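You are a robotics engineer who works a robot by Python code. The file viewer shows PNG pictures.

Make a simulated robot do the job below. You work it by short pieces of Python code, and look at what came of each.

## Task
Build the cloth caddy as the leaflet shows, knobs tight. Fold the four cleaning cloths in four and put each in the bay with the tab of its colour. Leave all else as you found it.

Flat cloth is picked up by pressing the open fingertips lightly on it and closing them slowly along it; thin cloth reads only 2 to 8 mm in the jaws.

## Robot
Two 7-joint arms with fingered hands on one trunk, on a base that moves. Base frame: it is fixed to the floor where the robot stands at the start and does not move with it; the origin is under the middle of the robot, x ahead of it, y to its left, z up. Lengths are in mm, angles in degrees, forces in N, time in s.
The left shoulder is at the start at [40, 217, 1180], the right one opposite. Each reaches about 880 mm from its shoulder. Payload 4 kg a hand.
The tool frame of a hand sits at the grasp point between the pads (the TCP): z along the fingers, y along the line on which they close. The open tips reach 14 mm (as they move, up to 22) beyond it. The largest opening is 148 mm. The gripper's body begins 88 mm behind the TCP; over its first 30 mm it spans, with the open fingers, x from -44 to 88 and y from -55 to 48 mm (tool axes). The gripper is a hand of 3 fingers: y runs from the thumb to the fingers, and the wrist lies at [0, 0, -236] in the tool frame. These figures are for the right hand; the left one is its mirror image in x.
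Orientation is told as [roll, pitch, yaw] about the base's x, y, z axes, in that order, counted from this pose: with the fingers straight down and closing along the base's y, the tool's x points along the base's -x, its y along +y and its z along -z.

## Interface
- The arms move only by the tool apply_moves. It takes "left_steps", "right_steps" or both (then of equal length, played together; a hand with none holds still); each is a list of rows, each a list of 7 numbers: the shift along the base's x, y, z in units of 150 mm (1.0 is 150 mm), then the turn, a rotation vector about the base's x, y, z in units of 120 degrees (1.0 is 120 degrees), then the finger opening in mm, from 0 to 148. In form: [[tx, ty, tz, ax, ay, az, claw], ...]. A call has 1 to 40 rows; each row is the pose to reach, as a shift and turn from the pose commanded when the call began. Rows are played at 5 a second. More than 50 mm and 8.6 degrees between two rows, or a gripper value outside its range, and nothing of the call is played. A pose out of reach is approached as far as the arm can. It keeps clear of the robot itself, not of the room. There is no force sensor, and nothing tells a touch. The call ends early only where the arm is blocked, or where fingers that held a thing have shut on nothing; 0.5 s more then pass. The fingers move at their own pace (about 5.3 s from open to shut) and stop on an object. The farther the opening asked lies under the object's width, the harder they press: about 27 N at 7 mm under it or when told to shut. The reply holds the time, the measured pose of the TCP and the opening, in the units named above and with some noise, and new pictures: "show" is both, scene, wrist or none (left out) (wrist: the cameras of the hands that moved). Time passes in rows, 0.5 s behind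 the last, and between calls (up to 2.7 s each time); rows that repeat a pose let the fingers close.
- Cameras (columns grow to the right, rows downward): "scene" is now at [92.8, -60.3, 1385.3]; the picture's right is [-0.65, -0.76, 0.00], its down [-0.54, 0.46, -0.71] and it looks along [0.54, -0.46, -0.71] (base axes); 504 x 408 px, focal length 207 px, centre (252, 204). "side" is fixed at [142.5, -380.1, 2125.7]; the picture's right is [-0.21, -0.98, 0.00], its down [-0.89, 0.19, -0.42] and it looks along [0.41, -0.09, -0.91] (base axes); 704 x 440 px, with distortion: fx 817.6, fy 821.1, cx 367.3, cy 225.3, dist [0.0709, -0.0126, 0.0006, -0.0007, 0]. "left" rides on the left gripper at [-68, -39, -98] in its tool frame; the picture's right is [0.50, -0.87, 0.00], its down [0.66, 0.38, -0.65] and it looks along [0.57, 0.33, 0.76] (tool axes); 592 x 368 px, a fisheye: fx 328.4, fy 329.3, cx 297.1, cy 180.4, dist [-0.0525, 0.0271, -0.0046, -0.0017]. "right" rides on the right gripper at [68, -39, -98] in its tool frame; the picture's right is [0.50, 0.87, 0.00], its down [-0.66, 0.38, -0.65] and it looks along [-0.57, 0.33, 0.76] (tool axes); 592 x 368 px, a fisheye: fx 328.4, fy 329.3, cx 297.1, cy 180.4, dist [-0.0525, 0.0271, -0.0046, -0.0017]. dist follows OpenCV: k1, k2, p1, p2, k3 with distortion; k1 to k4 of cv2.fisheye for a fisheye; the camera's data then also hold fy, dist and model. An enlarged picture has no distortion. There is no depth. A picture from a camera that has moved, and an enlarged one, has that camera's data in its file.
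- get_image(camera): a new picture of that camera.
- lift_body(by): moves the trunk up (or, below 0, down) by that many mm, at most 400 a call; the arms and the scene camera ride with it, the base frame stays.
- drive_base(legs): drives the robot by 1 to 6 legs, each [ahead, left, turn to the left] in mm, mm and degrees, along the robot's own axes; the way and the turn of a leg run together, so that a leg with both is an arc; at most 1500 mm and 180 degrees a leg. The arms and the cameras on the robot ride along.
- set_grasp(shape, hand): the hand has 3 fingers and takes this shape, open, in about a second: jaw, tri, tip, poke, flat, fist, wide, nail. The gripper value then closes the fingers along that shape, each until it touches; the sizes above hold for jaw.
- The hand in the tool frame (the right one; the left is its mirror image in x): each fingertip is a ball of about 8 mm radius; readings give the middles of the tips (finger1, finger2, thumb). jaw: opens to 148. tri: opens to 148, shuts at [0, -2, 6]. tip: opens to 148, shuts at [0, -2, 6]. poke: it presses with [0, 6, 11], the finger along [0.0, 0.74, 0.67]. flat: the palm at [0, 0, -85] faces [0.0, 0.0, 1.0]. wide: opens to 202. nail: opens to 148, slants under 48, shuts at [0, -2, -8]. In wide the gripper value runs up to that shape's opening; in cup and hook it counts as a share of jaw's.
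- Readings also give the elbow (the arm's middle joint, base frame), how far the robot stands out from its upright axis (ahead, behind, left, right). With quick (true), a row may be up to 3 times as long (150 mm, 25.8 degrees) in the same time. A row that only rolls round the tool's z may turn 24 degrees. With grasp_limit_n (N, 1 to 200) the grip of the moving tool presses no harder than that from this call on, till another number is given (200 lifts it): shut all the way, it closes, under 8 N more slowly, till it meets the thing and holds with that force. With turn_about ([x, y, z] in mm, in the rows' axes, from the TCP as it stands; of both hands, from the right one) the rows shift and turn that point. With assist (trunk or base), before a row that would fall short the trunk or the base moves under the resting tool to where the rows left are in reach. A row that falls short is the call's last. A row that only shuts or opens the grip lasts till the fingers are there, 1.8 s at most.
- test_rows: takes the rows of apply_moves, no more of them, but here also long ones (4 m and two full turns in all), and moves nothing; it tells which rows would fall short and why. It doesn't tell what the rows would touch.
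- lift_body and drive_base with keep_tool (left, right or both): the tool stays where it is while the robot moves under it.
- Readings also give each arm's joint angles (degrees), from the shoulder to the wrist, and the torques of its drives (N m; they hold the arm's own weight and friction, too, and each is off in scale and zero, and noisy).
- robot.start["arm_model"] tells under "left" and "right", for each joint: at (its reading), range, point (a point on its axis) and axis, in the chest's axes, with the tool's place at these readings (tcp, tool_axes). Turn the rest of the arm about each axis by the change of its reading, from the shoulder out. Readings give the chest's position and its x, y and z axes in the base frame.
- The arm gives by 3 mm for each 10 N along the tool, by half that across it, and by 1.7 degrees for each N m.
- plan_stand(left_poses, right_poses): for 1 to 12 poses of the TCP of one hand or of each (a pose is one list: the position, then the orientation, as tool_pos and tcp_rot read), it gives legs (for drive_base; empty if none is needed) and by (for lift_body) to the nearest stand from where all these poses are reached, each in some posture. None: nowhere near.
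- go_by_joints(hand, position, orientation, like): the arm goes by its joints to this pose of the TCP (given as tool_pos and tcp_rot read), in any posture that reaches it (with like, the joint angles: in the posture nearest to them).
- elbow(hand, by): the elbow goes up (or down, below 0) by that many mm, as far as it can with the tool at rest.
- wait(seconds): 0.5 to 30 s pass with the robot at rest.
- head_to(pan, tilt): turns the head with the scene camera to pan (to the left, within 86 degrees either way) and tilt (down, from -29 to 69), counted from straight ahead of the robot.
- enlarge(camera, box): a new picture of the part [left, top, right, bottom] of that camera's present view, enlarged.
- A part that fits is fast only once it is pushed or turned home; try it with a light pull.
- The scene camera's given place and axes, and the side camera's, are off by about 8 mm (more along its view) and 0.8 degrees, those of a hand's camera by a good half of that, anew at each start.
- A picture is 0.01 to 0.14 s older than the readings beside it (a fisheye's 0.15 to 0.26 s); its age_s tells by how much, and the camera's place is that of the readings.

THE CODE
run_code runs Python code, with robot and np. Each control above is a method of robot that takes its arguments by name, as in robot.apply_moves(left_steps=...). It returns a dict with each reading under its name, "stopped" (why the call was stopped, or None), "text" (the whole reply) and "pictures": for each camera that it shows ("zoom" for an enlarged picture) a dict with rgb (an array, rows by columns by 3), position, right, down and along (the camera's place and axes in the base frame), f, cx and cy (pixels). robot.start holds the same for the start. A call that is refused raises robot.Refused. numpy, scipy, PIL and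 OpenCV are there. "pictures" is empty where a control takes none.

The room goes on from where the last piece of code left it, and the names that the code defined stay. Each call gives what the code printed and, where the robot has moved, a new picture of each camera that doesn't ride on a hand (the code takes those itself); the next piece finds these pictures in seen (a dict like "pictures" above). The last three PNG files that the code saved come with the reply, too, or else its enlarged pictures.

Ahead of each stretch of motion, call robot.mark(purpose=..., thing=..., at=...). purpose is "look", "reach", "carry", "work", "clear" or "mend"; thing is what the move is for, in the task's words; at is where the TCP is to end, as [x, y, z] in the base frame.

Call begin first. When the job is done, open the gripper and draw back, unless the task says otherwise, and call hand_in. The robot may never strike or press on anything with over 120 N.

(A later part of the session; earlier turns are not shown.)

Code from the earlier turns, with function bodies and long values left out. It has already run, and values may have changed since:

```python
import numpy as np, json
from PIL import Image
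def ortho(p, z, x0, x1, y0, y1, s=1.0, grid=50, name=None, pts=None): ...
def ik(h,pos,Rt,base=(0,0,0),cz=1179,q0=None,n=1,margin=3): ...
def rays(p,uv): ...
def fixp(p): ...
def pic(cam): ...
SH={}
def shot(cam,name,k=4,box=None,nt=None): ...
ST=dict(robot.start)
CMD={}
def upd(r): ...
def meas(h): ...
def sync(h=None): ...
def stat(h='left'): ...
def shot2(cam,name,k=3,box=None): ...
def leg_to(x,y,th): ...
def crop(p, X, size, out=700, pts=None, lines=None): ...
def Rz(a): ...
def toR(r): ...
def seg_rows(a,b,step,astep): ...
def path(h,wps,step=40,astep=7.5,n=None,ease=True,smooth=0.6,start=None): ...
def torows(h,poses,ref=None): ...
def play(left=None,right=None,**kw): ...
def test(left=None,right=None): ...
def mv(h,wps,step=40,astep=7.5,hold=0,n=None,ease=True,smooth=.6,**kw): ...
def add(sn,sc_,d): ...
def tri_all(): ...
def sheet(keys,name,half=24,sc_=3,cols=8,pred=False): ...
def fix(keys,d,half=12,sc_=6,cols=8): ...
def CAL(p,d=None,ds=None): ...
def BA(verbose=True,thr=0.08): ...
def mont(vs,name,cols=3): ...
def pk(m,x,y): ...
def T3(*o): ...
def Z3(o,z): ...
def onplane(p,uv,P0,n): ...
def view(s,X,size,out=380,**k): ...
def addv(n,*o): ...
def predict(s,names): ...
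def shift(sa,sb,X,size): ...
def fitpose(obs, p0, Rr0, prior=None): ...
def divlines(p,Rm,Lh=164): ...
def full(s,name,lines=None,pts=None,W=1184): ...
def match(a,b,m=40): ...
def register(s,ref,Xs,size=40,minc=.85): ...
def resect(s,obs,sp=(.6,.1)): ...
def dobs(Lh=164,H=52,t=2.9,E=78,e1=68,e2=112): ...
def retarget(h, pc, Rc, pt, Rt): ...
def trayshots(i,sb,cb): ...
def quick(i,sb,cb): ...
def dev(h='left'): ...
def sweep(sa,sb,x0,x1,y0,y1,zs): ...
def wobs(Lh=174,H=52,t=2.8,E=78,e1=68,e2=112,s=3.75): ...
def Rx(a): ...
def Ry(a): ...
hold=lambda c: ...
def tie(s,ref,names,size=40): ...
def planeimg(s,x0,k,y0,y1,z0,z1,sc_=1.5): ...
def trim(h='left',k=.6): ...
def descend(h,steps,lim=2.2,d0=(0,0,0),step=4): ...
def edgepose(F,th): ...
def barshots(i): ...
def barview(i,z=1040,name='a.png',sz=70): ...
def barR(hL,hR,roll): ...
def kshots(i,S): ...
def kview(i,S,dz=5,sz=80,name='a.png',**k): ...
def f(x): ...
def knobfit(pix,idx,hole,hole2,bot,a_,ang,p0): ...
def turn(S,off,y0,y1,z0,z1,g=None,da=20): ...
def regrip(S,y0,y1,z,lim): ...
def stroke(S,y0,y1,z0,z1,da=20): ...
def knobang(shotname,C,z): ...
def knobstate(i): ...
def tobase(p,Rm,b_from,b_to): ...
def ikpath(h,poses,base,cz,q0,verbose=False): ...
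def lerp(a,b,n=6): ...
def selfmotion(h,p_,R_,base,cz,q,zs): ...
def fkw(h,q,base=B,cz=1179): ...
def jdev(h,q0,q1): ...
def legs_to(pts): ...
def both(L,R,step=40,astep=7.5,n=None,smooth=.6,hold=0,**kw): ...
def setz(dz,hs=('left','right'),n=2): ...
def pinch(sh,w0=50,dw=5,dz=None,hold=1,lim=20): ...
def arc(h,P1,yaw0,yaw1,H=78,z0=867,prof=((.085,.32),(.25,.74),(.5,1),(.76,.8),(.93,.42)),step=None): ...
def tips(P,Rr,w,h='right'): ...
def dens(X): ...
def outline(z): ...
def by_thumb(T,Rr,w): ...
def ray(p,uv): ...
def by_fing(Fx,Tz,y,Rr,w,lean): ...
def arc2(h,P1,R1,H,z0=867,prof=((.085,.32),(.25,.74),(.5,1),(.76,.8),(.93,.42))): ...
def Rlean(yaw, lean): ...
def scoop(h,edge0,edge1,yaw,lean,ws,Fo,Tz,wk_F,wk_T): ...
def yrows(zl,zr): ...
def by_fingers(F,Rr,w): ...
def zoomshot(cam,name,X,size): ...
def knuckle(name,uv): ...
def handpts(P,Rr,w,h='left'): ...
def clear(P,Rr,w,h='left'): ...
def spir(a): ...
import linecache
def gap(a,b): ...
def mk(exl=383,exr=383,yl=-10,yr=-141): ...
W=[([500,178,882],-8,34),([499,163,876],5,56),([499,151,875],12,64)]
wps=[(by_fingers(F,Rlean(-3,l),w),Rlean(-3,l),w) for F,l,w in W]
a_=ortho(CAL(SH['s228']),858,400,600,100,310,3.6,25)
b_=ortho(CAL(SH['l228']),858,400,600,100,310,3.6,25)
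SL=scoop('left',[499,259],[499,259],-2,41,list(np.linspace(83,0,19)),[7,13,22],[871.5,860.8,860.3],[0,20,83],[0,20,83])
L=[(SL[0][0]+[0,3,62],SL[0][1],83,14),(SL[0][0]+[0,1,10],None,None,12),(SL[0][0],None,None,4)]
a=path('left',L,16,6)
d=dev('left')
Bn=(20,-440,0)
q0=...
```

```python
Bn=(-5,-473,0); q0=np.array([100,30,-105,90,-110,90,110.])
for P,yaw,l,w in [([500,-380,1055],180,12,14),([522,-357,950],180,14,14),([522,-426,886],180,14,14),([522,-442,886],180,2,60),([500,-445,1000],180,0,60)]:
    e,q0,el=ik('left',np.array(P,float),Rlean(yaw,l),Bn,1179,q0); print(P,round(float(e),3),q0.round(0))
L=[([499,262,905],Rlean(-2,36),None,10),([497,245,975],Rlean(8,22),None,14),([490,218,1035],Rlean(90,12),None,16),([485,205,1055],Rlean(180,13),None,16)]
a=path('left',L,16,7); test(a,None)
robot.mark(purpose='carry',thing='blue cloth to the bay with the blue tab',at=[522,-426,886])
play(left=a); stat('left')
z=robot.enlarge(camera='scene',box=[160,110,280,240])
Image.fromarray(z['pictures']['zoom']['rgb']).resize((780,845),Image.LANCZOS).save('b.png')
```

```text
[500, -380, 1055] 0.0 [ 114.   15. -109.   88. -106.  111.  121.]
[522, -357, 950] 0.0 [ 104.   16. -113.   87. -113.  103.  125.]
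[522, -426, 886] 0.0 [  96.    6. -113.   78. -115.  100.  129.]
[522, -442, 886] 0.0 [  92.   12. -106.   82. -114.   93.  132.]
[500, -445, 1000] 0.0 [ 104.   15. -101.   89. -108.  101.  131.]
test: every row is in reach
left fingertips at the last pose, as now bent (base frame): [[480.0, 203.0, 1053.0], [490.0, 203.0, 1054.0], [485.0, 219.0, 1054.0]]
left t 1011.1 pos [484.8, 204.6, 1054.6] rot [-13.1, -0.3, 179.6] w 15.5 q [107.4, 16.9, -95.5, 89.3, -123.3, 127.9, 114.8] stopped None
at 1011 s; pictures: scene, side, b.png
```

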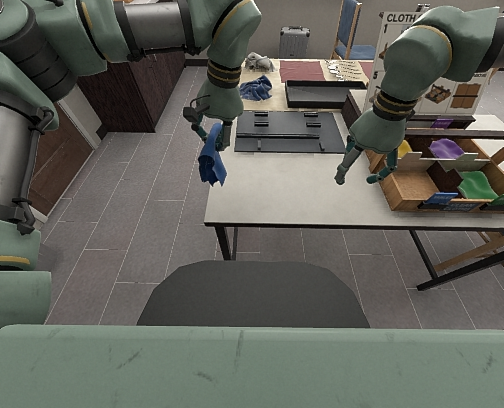

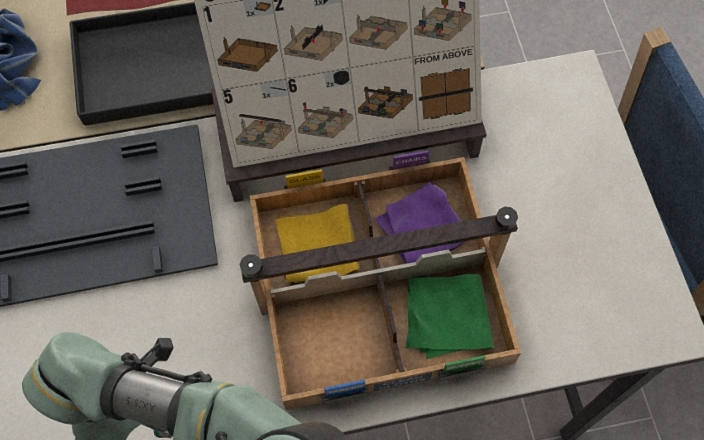

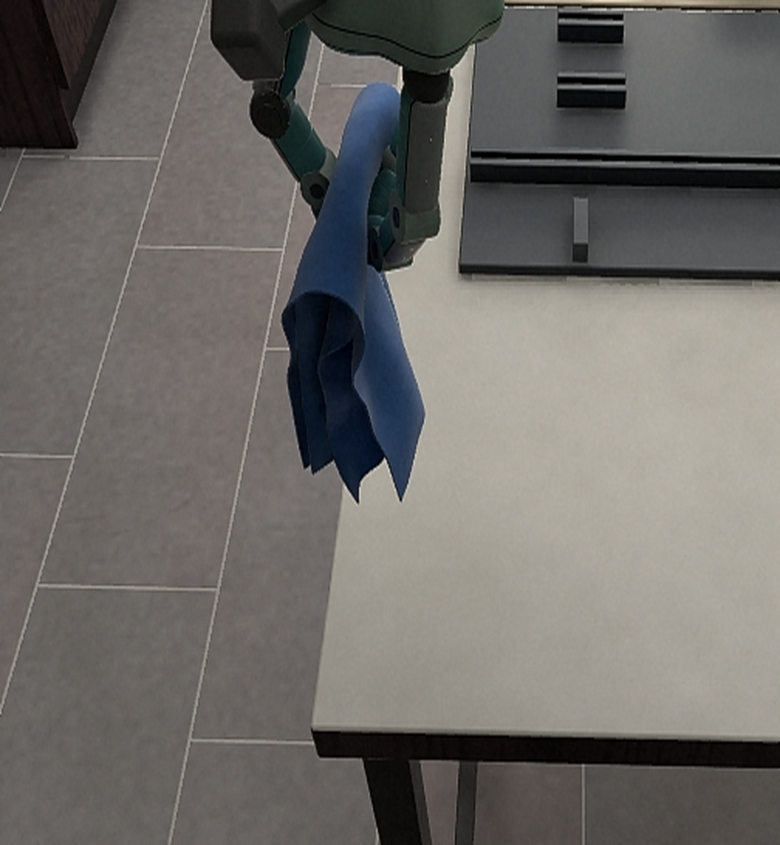

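```python
legs=legs_to([(-5,-473,0.5)]); upd(robot.drive_base(legs=legs)); sync(); B=tuple(ST['robot x, y, heading']); print(B,ST['stopped']); CMD['left'][2]=0.
stat('left'); stat('right')
mv('left',[([521,-362,1010],Rlean(180,20),0,14)])
shot2('left','l230',2); shot2('scene','s230',4,[160,130,330,260]); shot2('side','d230',3,[200,200,460,430])
full('l230','a.png',W=1000)
mont([view('s230',[521,-362,940],240,700),view('d230',[521,-362,940],240,700)],'b.png',2)
im=ortho(CAL(SH['l230']),911,400,640,-540,-280,3,25,'c.png')
```

```text
[[-20.0, 112.0], [-17.0, -5.0], [-14.0, -122.0], [-11.0, -239.0], [-8.0, -356.0], [-5.0, -473.0]]
(-6.3, -488.6, 0.1) None
left t 1015.1 pos [496.9, -388.1, 1054.8] rot [-12.9, -0.3, 179.7] w 15.5 q [107.5, 17.2, -95.5, 89.5, -123.3, 127.9, 114.7] stopped None
right t 1015.1 pos [433.7, -714.2, 1030.2] rot [-0.1, -0.3, 95.2] w 63.8 q [128.4, 43.7, -125.3, 114.9, -93.1, 87.0, 29.2] stopped None
left t 1017.1 pos [521.1, -364.7, 1010.9] rot [-19.9, 0.2, 179.7] w 15.5 q [105.1, 15.3, -102.5, 85.9, -127.4, 126.1, 112.6] stopped None
at 1018 s; pictures: scene, side, a.png, b.png, c.png
```

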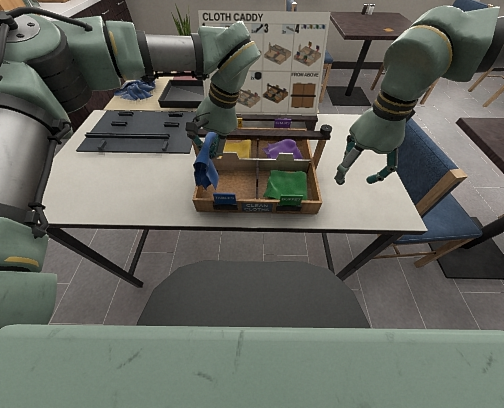

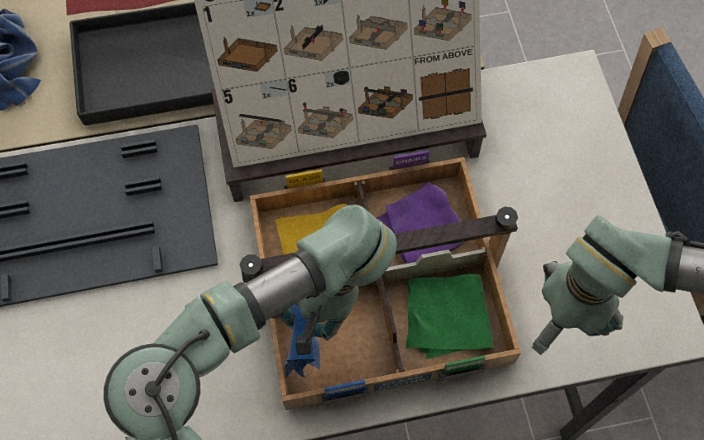

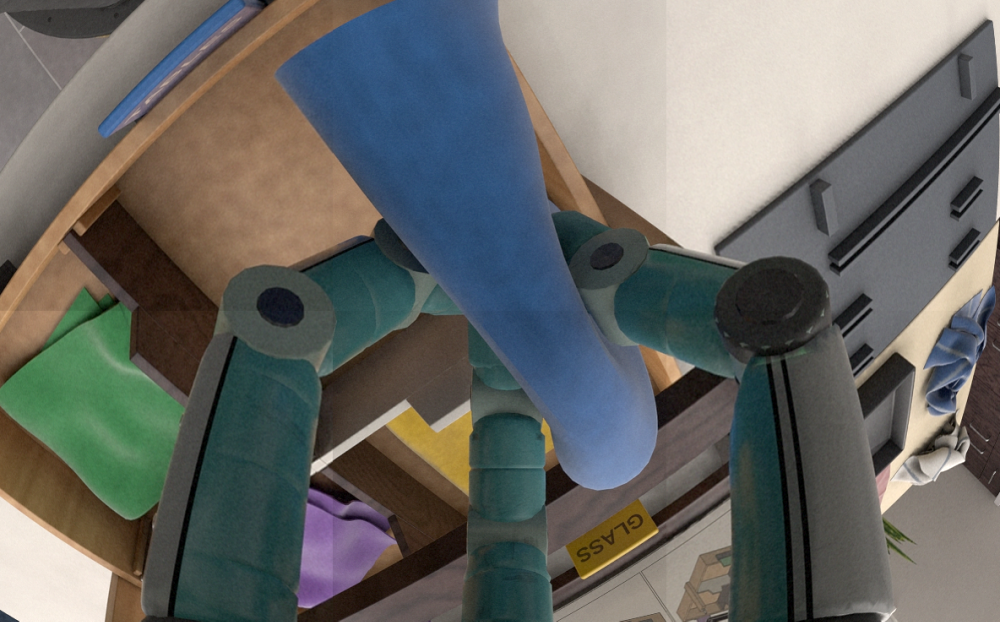

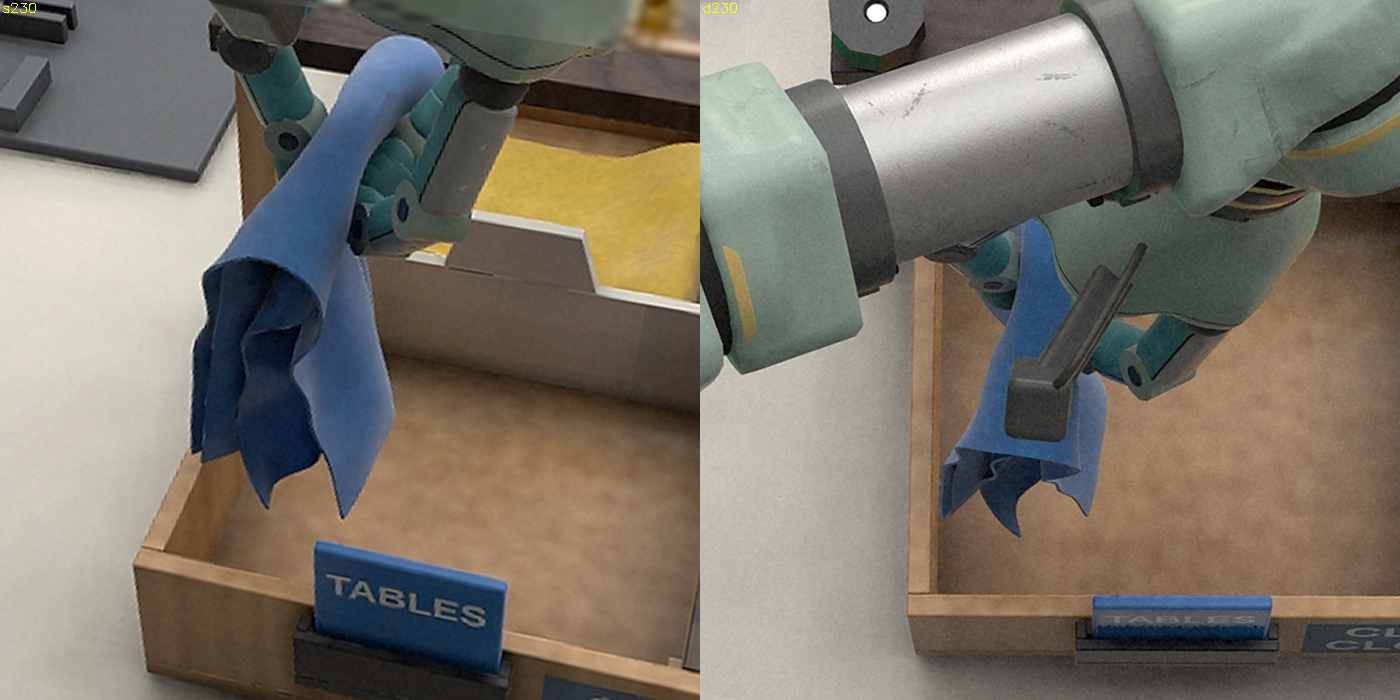

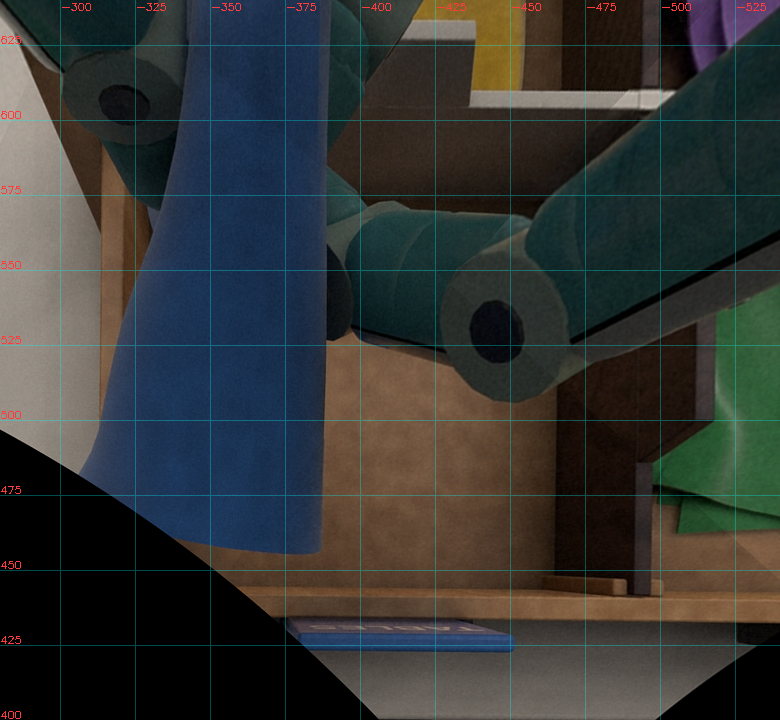

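```python
for a,b in [((200,461),(947,515)),((268,508),(1018,536)),((343,518),(1087,516)),((394,412),(1105,395))]:
    print(T3(('b',*a),('b',*b)))
sync(); CMD['left'][2]=0.; print(CMD['left'][0])
```

```text
(array([ 464.22, -327.05,  933.13]), [0.0, 0.0])
(array([ 459.8 , -351.2 ,  922.04]), [0.2, 0.2])
(array([ 468.73, -374.56,  914.4 ]), [0.2, 0.2])
(array([ 508.7 , -381.12,  926.77]), [0.1, 0.1])
[ 521.1 -364.7 1010.9]
at 1018 s; pictures: none, as the robot has not moved
```

```python
w=[([521,-366,986],Rlean(180,21),None,11),([521,-353,967],Rlean(180,23),None,9),([521,-352,956],Rlean(180,23),None,8),([521,-369,946],Rlean(180,22),None,9),([521,-401,922],Rlean(180,19),None,10),([521,-429,887],Rlean(180,16),None,9)]
for p,Rr,_,_ in w: print(clear(p,Rr,15))
mv('left',w,smooth=.4); dev('left')
shot2('left','l231',2); shot2('scene','s231',4,[160,130,330,260]); shot2('side','d231',3,[200,200,460,430])
full('l231','a.png',W=1000)
mont([view('s231',[521,-400,880],240,700),view('d231',[521,-400,880],240,700)],'b.png',2)
```

```text
{'bar': 20.3, 'knob': 52.9, 'tab': 60.9}
{'bar': 19.9, 'tab': 50.1, 'left': 50.3}
{'bar': 21.3, 'left': 39.5, 'tab': 44.8}
{'bar': 22.6, 'left': 38.5, 'tab': 40.3}
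{'bar': 25.0, 'tab': 31.7, 'whiteear': 37.0}
{'darkear': 13.3, 'dark': 19.0, 'bar': 20.0}
left t 1022.2 pos [520.3, -428.8, 886.6] rot [-16.3, -0.2, -179.8] w 15.5 q [89.7, 8.1, -100.8, 79.5, -132.4, 116.3, 122.7] stopped None
dev [-0.7  0.2 -0.4] [0.3 0.2 0.2] tq [18.88, -0.44, 5.97, -0.15, -0.07, 0.17, 0.03]
at 1022 s; pictures: scene, side, a.png, b.png
```

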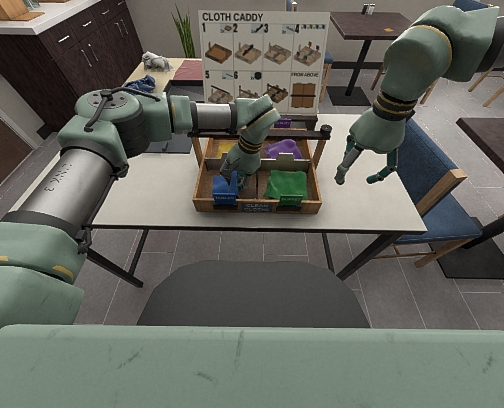

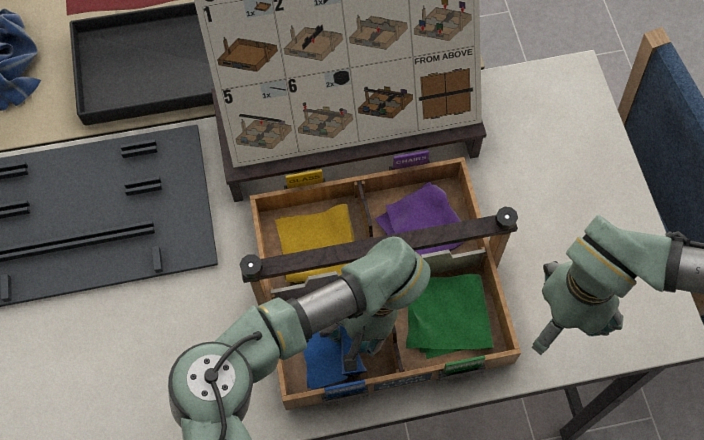

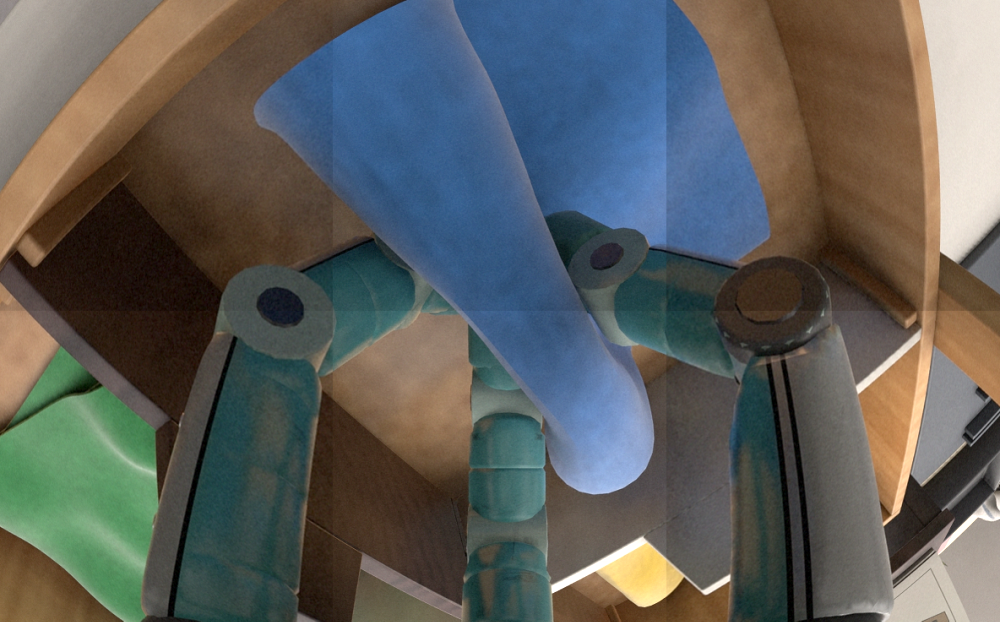

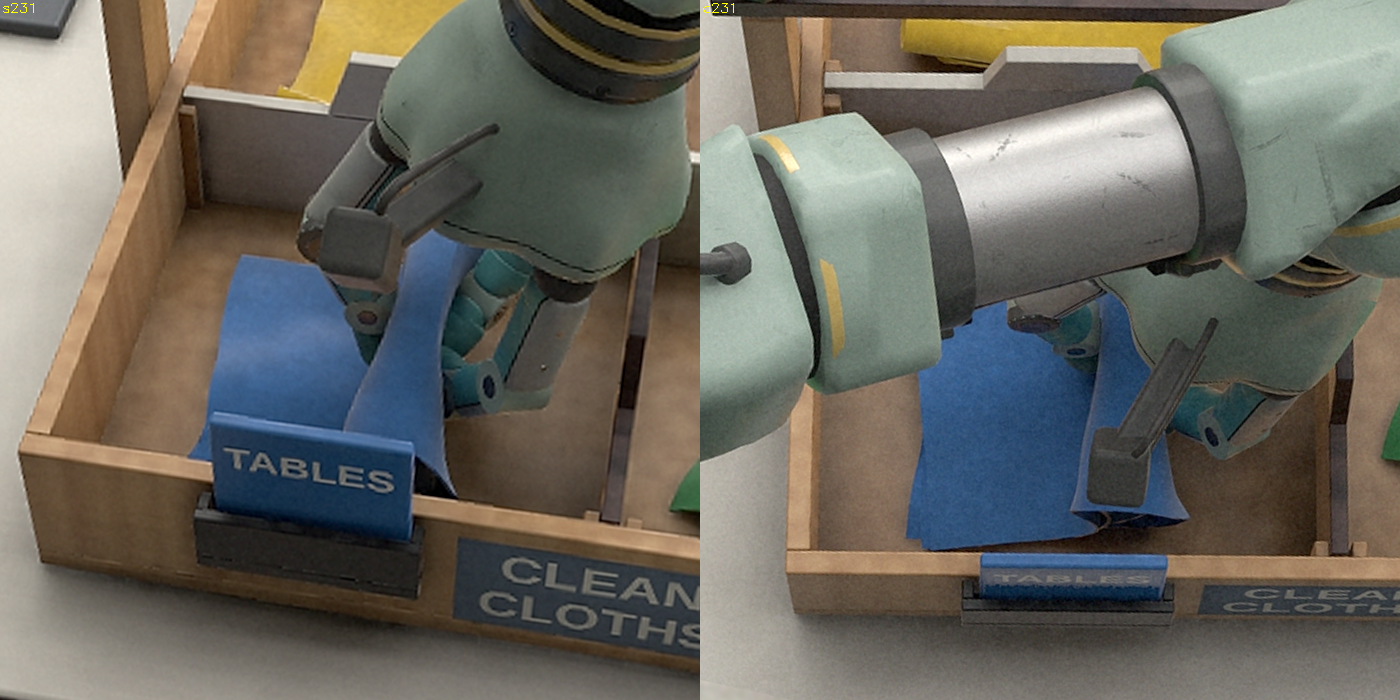

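```python
robot.mark(purpose='clear',thing='blue cloth in its bay',at=[400,-330,1050])
CMD['left'][2]=14.
W1=[([521,-433,884],Rlean(180,9),36),([521,-442,885],Rlean(180,1),60)]
W2=[([520,-446,925],Rlean(180,-1),60,9),([515,-447,975],Rlean(180,0),60,14)]
for w_ in W1+W2: print(clear(w_[0],w_[1],w_[2]))
mv('left',W1,n=11); dev('left')
mv('left',W2+[([480,-430,1020],Rlean(170,0),66,20),([400,-300,1050],Rlean(130,0),80,28)],step=14,smooth=.5)
shot2('scene','s232',5,[180,125,340,230]); shot2('side','d232',3,[200,130,560,430])
im=ortho(CAL(SH['d232']),863,400,820,-720,-270,2.2,50,'a.png')
mont([view('s232',[600,-497,880],460,950)],'b.png',1)
```

```text
{'darkear': 13.4, 'dark': 17.0, 'bar': 20.0}
{'darkear': 9.0, 'dark': 11.2, 'front': 19.9}
{'darkear': 11.7, 'bar': 16.6, 'dark': 21.0}
{'bar': 14.5, 'darkear': 33.9, 'tab': 47.7}
left t 1024.7 pos [520.9, -440.8, 883.9] rot [-1.5, -0.5, -179.9] w 56.5 q [84.4, 15.7, -90.8, 85.0, -129.9, 107.7, 124.9] stopped None
dev [-0.1  1.2 -1.1] [0.5 0.5 0.1] tq [17.84, 0.38, 6.65, 0.98, 0.07, -0.03, 0.01]
left t 1029.3 pos [399.6, -299.0, 1049.3] rot [0.2, -0.2, 130.3] w 79.5 q [106.5, 43.8, -88.9, 120.1, -112.3, 116.5, 78.2] stopped None
at 1029 s; pictures: scene, side, a.png, b.png
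```

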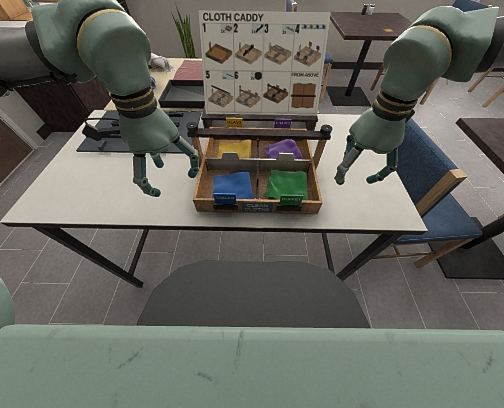

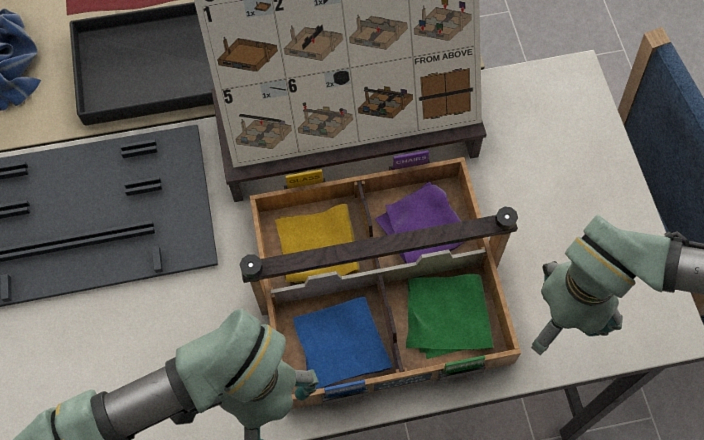

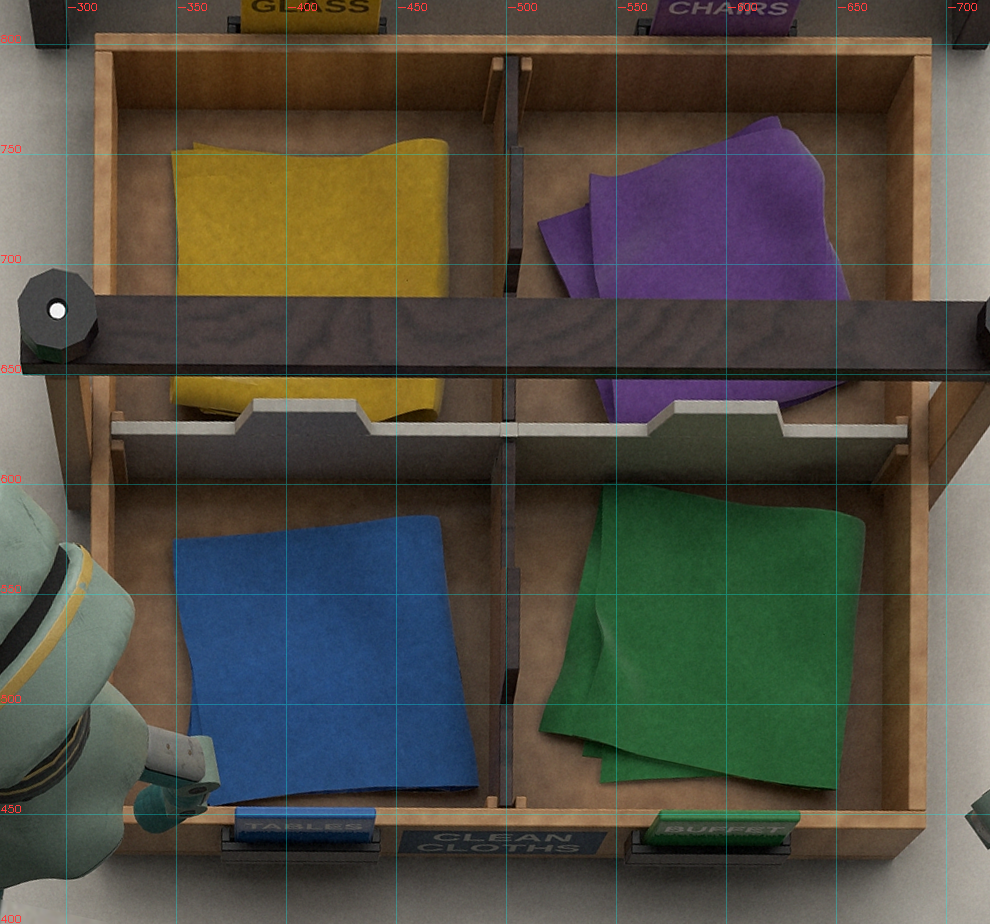

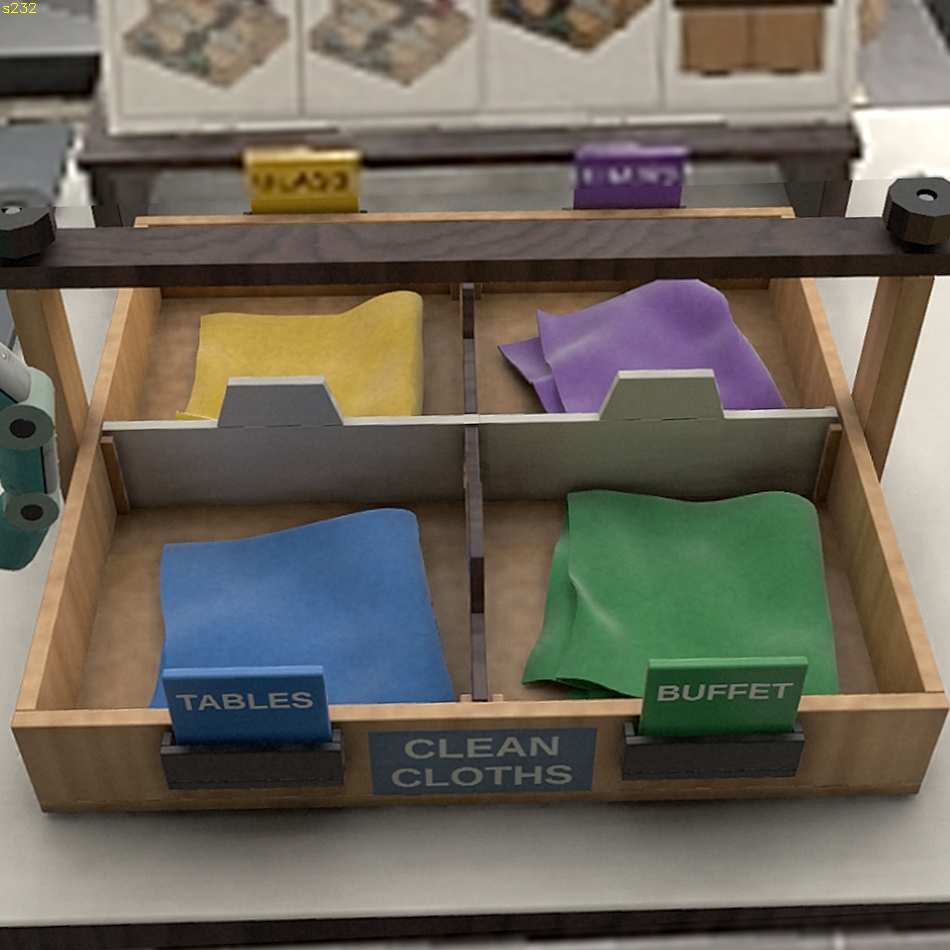

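```python
z=robot.enlarge(camera='scene',box=[195,5,325,120])
Image.fromarray(z['pictures']['zoom']['rgb']).resize((1170,1035),Image.LANCZOS).save('a.png')
s0=robot.start['pictures']['side']['rgb']; s1=robot.get_image(camera='side')['pictures']['side']['rgb']
Image.fromarray(np.vstack([s0,s1])).resize((1056,1320),Image.LANCZOS).save('b.png')
shot2('scene','s233',5,[180,110,340,225]); shot2('left','l233',2); shot2('right','r233',2)
mont([view('s233',[603,-305,1015],90,500),view('s233',[603,-687,1015],90,500),view('s233',[690,-585,865],200,500)],'c.png',3)
print(ST['left_grip_width'], ST['right_grip_width'])
```

```text
79.5 63.8
at 1029 s; pictures: a.png, b.png, c.png
```

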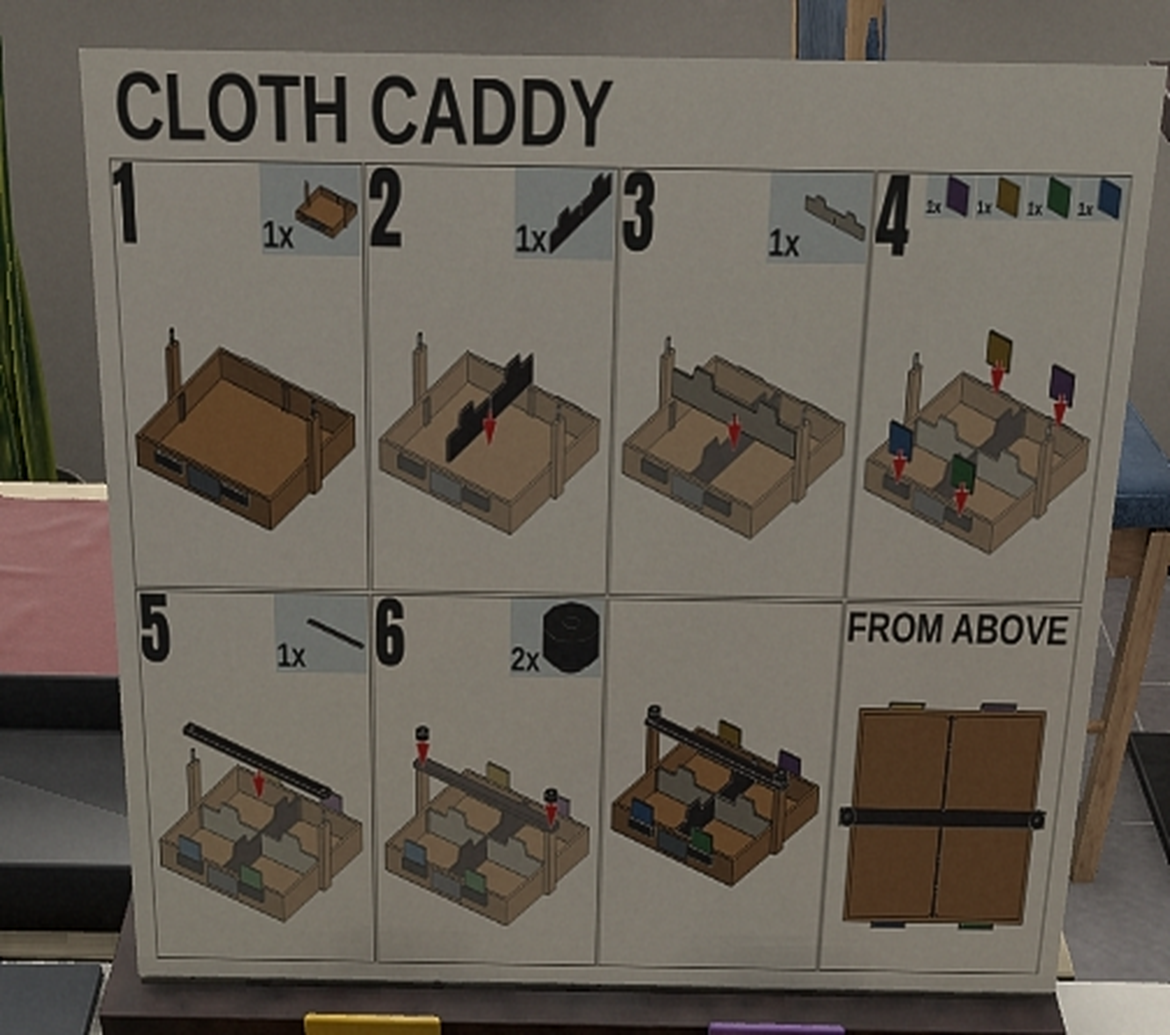

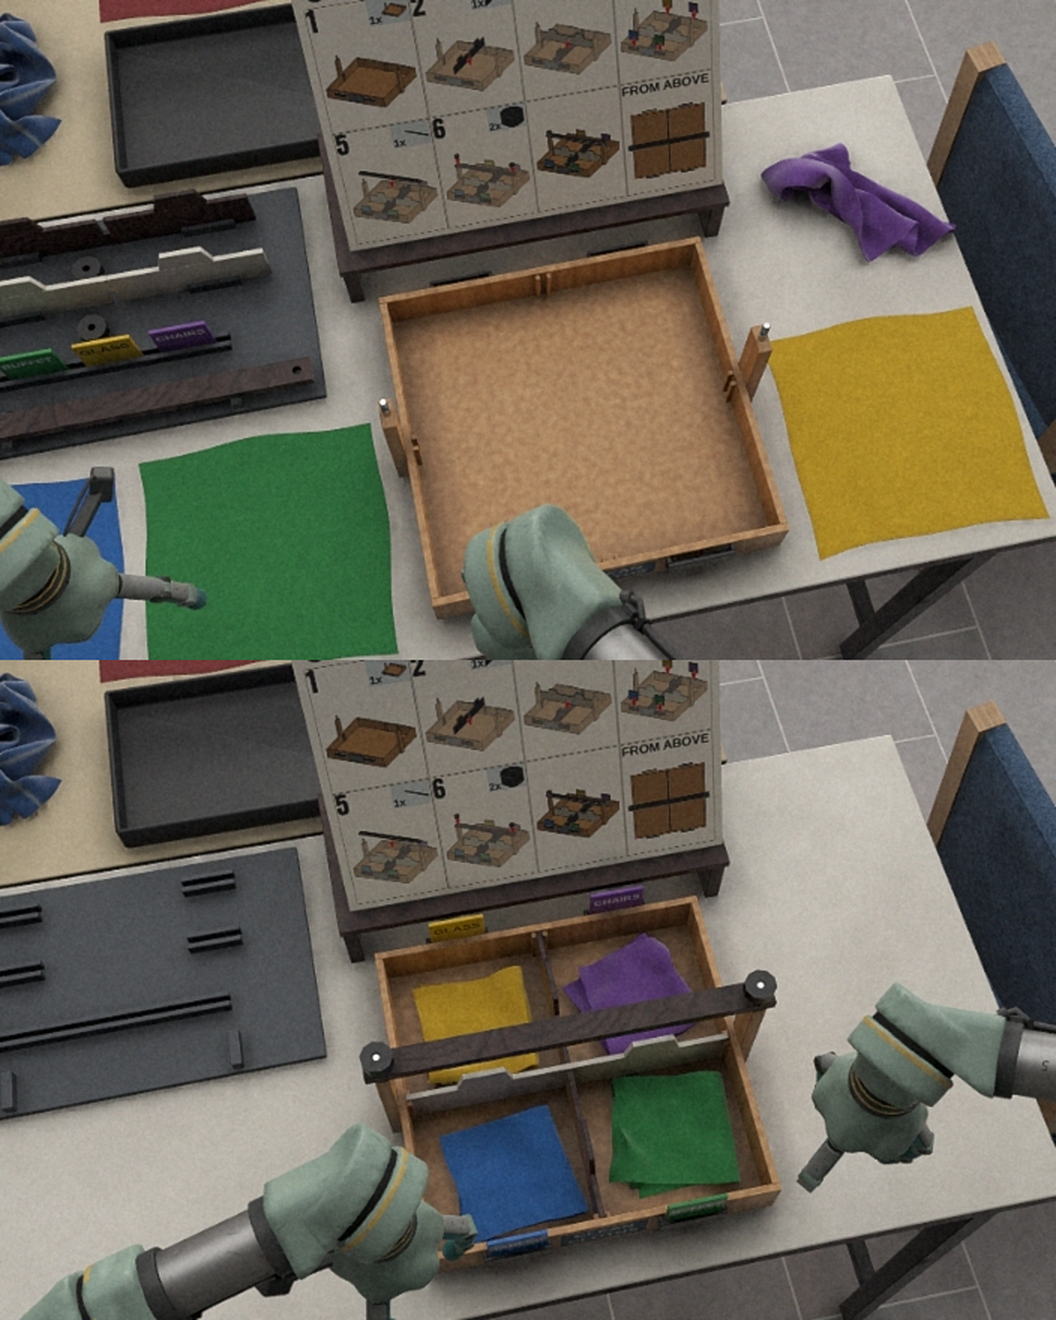

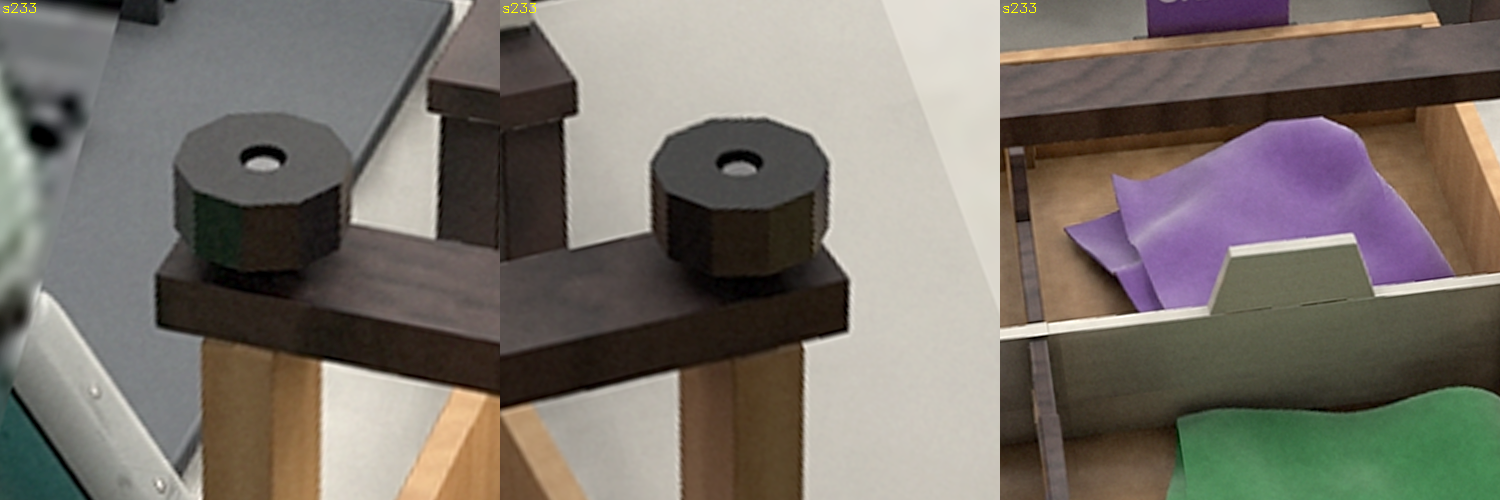

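Request:
hand_in()

```text
Handed in.
```

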